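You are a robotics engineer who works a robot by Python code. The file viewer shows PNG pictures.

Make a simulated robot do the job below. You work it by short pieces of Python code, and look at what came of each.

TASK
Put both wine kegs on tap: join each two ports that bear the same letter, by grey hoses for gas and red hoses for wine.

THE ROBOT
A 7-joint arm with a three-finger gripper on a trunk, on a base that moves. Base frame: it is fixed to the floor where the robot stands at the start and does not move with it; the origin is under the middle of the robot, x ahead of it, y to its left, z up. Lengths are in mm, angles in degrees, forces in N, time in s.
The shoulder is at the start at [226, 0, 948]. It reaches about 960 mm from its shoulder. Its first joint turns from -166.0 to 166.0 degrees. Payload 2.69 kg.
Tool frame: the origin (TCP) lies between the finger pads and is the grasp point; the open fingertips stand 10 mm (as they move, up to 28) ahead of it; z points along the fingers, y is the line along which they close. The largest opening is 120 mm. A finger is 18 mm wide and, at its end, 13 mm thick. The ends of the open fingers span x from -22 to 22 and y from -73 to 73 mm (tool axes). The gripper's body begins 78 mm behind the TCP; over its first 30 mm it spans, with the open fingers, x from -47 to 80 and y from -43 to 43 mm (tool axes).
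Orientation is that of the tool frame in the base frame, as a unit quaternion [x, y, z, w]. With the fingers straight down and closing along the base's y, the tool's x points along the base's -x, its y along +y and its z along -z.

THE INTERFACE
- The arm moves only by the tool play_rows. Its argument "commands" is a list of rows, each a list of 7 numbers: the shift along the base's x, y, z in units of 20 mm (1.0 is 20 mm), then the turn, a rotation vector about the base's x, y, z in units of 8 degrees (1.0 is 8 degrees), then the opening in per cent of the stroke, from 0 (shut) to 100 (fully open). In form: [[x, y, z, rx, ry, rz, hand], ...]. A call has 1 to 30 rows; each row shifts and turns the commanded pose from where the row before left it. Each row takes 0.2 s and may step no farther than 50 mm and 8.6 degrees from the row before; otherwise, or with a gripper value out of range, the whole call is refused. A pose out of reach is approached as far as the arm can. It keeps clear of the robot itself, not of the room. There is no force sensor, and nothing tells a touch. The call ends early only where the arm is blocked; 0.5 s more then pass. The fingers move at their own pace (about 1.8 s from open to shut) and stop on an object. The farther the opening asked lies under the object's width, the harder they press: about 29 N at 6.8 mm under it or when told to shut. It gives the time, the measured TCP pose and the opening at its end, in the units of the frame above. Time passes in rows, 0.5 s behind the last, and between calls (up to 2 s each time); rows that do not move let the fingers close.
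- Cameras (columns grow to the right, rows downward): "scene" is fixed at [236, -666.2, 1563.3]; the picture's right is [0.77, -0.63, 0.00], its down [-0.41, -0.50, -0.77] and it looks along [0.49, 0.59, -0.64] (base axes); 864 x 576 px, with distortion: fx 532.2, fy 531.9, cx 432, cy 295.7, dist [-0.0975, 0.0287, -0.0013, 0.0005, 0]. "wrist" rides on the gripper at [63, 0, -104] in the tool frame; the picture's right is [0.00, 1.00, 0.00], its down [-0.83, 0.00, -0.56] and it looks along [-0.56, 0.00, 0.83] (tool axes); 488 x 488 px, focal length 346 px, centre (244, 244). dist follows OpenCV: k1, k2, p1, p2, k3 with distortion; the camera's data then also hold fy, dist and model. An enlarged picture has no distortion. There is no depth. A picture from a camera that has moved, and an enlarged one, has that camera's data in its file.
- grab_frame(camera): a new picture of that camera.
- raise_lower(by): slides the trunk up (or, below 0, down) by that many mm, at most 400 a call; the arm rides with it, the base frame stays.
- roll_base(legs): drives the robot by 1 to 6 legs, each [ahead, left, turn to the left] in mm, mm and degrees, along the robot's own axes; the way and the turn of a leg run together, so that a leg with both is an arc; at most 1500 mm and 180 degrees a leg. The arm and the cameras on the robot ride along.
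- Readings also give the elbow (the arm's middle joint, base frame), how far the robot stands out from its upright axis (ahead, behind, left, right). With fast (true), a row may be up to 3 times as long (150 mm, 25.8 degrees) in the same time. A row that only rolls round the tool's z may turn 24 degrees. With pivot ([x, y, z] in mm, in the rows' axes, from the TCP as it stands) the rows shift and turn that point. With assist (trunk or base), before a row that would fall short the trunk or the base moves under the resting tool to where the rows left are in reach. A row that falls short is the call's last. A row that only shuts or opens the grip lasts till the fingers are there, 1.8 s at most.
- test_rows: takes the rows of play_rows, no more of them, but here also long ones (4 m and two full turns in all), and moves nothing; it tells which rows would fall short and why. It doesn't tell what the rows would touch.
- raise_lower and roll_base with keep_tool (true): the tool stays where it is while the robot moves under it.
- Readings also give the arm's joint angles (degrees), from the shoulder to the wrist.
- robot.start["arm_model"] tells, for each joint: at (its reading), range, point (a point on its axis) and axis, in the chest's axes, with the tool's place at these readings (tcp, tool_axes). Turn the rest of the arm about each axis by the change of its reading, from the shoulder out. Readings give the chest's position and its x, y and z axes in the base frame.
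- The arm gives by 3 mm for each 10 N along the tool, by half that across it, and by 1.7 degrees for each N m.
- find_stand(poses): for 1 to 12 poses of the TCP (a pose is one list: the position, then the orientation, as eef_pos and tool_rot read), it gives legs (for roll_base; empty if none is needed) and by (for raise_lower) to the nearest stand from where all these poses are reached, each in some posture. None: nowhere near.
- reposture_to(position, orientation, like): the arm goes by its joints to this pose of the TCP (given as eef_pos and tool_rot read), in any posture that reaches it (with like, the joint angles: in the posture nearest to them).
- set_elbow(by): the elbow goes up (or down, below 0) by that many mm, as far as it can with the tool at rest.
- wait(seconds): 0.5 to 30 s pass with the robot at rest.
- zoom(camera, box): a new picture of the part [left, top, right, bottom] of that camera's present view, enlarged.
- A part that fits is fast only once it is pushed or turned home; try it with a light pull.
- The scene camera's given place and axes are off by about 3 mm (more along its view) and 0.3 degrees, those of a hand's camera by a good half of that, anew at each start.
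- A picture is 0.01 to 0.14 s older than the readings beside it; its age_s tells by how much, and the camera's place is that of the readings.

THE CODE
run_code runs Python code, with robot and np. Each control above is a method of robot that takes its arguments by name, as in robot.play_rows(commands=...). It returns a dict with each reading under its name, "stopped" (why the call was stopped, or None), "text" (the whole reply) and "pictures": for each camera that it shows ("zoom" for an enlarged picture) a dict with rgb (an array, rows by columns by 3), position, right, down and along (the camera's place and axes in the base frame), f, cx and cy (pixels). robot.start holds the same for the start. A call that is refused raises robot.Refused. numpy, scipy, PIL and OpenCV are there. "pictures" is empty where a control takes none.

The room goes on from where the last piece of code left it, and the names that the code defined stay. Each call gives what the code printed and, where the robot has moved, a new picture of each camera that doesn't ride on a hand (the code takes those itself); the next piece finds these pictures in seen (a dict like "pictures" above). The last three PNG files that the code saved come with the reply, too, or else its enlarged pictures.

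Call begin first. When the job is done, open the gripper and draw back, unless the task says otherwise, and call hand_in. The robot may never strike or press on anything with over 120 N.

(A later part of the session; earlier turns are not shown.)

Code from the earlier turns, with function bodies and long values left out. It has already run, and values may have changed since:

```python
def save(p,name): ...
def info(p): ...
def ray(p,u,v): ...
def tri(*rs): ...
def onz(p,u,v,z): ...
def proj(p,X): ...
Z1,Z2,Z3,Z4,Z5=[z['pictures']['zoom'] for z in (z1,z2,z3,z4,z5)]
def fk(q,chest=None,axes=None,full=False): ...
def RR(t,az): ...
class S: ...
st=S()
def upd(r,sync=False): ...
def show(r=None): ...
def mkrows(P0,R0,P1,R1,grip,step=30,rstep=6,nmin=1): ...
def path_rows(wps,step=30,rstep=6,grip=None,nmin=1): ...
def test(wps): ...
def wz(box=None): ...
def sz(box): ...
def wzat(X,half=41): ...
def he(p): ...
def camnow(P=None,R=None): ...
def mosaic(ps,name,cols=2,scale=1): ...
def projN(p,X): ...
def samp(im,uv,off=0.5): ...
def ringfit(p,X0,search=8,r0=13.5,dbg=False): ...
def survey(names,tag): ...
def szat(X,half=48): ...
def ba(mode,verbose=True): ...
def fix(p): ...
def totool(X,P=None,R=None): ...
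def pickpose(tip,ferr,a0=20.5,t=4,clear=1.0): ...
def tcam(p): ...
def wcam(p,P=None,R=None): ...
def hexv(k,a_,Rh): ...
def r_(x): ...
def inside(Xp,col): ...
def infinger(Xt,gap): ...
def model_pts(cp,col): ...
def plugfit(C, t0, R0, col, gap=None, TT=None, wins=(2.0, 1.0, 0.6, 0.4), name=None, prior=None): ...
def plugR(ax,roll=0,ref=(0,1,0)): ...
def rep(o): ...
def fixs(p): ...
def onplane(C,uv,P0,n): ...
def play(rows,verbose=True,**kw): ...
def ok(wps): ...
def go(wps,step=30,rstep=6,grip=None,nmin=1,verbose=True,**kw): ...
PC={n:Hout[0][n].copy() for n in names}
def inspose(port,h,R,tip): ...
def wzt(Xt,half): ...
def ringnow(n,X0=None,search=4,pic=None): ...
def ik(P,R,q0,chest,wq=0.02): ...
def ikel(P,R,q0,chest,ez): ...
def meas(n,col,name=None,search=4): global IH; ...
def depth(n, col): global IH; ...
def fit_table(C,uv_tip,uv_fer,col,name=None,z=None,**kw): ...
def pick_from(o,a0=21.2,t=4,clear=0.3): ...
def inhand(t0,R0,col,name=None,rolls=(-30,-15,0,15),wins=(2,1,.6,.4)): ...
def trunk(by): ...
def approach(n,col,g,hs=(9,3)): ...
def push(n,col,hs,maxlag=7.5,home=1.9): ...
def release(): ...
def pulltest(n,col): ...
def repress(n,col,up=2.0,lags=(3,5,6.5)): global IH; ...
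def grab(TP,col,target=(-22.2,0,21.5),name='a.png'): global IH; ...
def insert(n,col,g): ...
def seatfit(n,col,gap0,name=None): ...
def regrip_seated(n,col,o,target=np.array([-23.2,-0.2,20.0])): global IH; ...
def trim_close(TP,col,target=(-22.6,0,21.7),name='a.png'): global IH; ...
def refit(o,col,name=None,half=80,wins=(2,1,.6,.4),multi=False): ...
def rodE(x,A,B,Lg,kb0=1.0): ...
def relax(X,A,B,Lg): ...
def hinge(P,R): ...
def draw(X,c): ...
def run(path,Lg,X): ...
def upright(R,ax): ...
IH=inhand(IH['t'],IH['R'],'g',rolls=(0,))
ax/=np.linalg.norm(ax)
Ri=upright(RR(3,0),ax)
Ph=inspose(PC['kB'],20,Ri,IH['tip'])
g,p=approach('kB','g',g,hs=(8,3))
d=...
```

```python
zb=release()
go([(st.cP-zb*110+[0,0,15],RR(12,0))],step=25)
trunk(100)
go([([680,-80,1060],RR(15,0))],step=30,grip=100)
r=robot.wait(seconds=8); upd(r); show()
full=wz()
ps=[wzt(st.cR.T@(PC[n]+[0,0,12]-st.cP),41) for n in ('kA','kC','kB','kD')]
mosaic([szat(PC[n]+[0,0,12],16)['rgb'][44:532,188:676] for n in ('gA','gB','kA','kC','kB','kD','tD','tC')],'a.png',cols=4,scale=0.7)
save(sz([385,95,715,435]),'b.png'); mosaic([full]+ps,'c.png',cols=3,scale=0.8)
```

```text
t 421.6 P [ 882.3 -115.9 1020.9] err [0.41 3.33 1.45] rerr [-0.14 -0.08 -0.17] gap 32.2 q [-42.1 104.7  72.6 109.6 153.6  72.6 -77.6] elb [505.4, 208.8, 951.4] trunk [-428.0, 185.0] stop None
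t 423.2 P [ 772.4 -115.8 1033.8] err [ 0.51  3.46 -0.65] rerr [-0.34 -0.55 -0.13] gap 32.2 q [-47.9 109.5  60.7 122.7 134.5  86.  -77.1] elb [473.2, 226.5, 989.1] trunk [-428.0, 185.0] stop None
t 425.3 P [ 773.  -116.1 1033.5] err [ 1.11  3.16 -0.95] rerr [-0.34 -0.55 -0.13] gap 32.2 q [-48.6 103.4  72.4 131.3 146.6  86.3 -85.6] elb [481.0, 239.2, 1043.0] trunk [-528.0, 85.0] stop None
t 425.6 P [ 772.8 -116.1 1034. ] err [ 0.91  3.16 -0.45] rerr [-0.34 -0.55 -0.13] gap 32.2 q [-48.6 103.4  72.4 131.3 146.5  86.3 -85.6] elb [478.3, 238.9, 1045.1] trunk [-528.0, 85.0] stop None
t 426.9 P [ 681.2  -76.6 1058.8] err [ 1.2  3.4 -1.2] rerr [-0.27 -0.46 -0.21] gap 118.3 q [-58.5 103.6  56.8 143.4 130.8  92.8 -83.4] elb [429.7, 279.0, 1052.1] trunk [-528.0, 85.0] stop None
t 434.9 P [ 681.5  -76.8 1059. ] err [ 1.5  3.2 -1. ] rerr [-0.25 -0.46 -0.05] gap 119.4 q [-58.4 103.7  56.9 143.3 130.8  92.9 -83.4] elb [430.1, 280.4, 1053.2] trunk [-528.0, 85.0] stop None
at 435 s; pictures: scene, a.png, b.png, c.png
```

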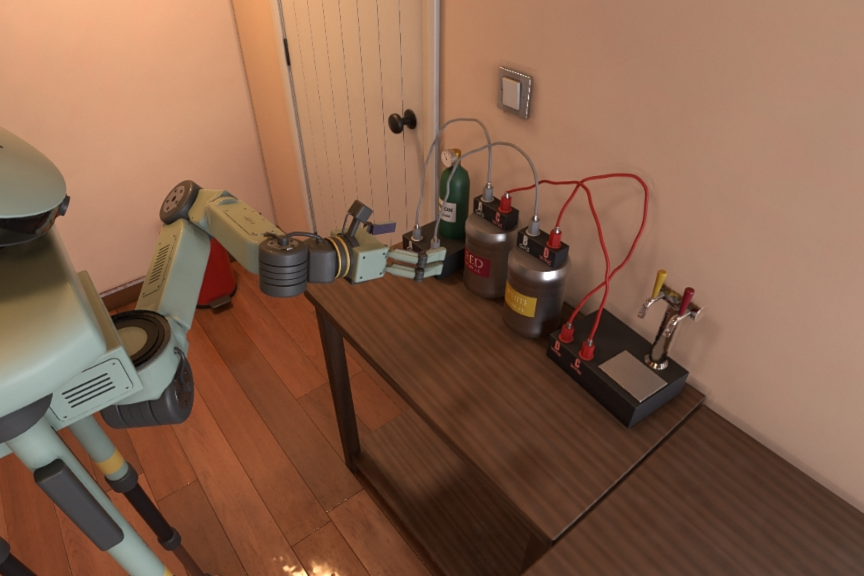

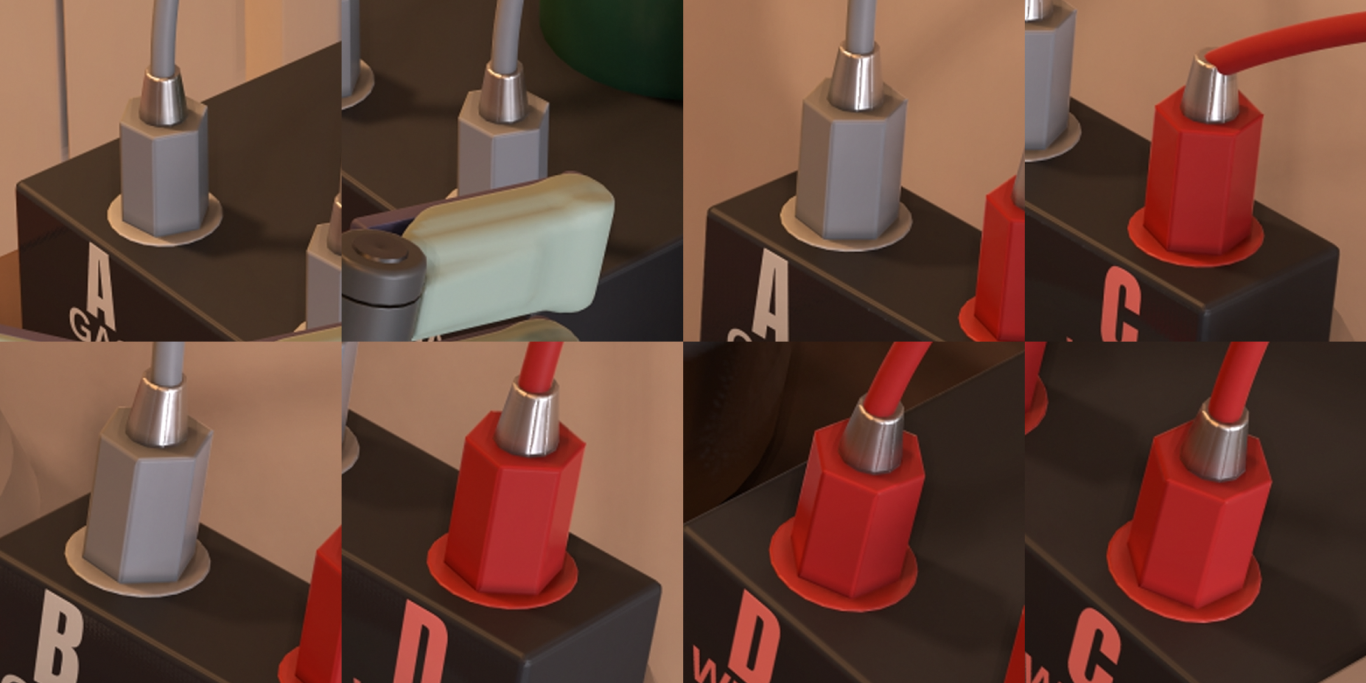

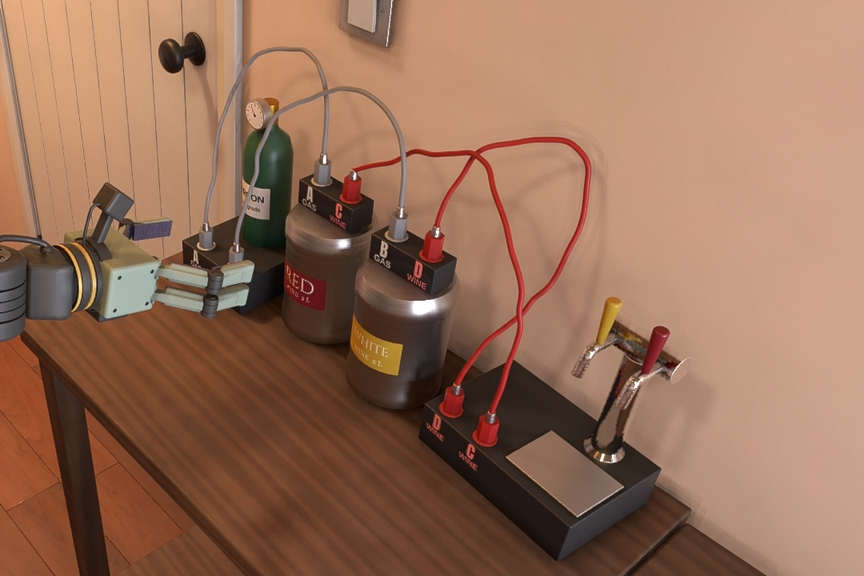

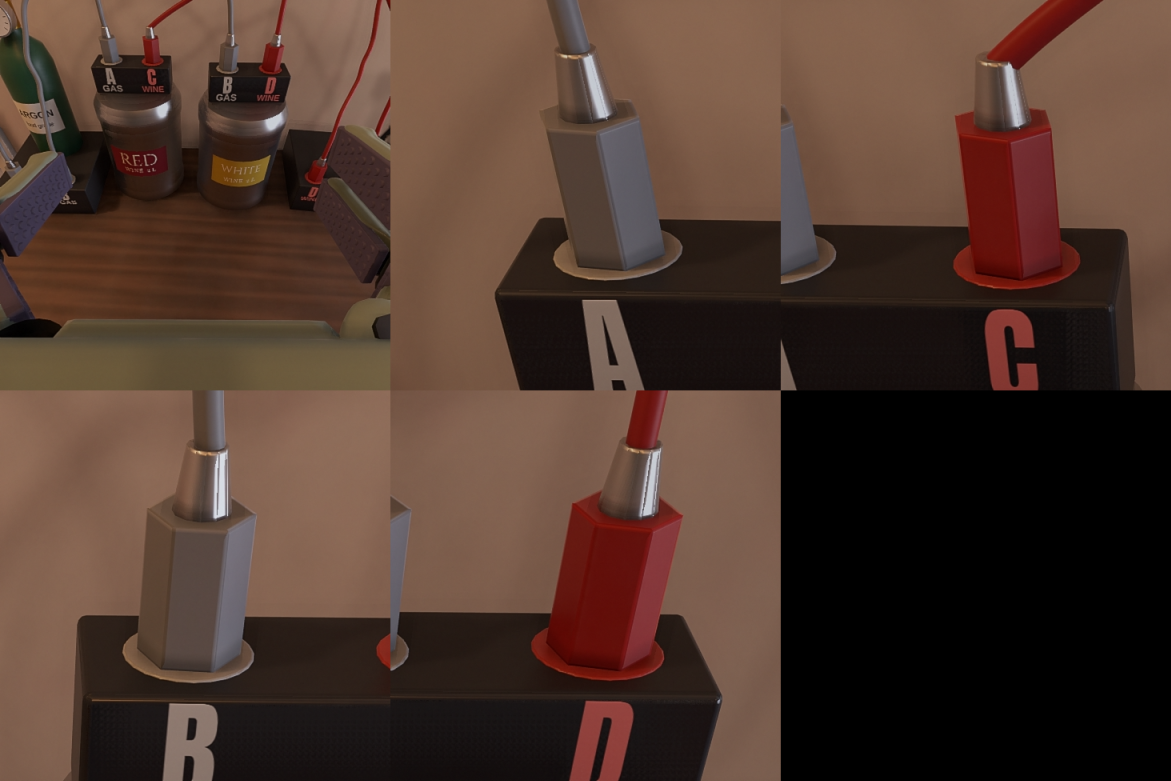

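```python
trunk(70)
go([([640,-100,1160],RR(45,0))],step=30)
a=szat(PC['gB']+[0,0,12],16)
b=robot.zoom(camera='scene',box=[390,170,590,310])['pictures']['zoom']; c=robot.zoom(camera='scene',box=[520,260,720,440])['pictures']['zoom']
save(a,'a.png'); mosaic([Z1,b,Z2,c],'b.png',scale=0.7)
```

```text
t 436.1 P [ 680.1  -76.4 1058.5] err [ 0.1  3.6 -1.5] rerr [-0.25 -0.46 -0.05] gap 119.4 q [-58.7 101.8  62.5 146.4 136.2  92.8 -86.3] elb [433.8, 279.0, 1075.7] trunk [-563.0, 50.0] stop None
t 436.4 P [ 680.2  -76.4 1058.7] err [ 0.2  3.6 -1.3] rerr [-0.25 -0.46 -0.05] gap 119.4 q [-58.6 101.8  62.5 146.4 136.2  92.8 -86.3] elb [433.8, 279.0, 1075.7] trunk [-563.0, 50.0] stop None
t 438.0 P [ 640.4  -96.2 1160.4] err [0.4 3.8 0.4] rerr [-0.04 -0.28  0.11] gap 119.4 q [-48.6 114.4  42.3 117.6  90.1 107.  -73. ] elb [454.0, 222.7, 1153.3] trunk [-563.0, 50.0] stop None
at 438 s; pictures: scene, a.png, b.png
```

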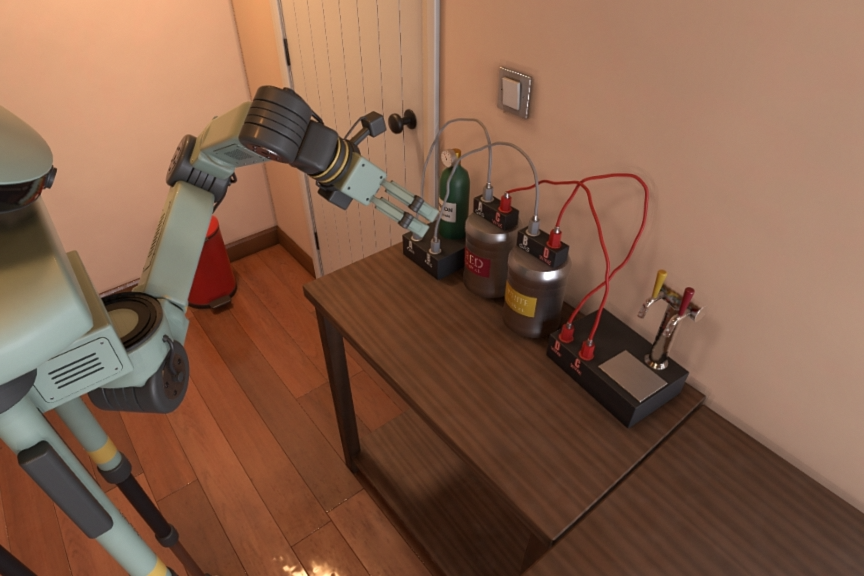

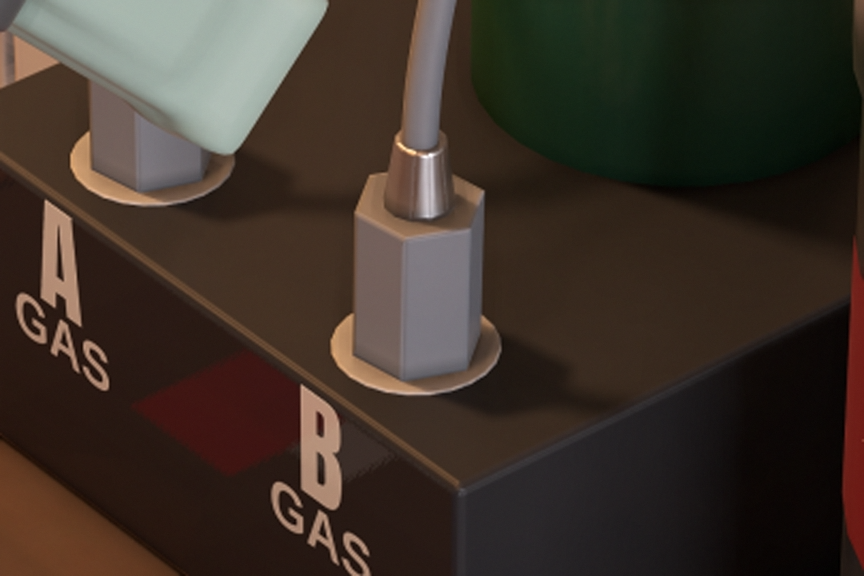

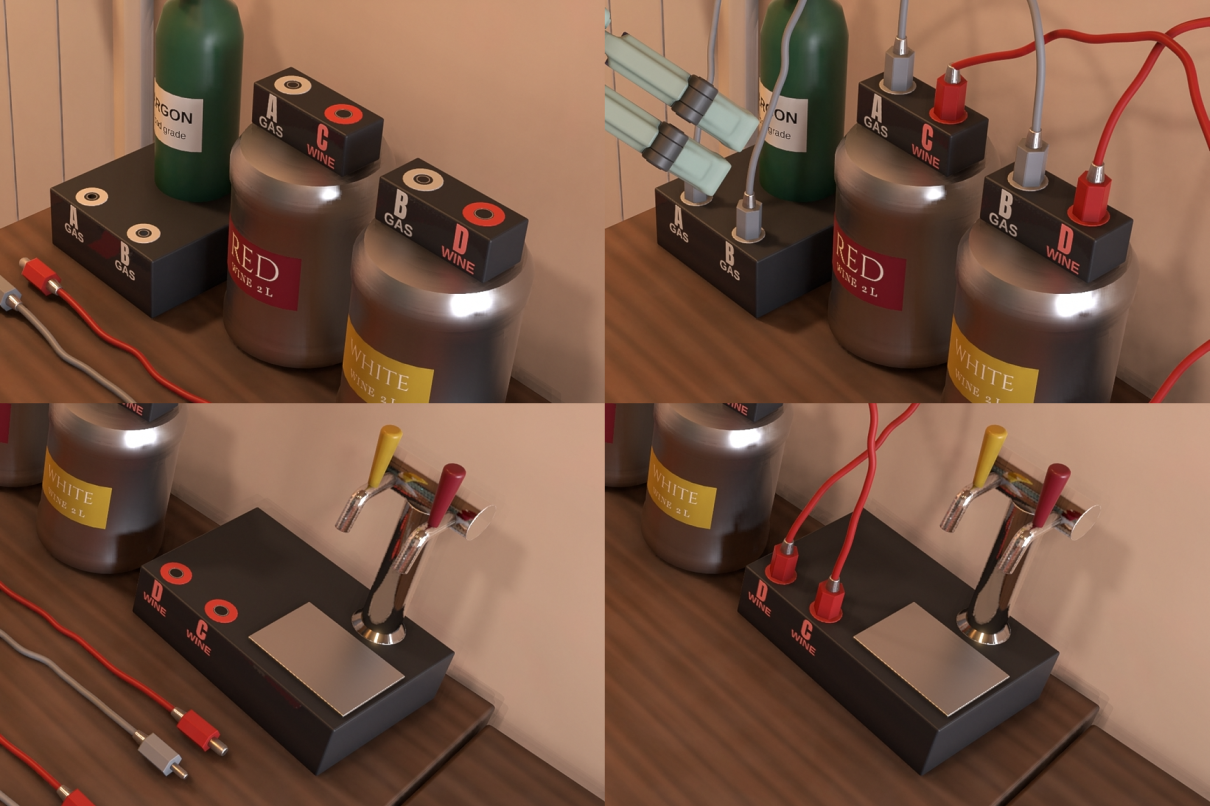

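Request:
hand_in()

```text
Handed in.
```

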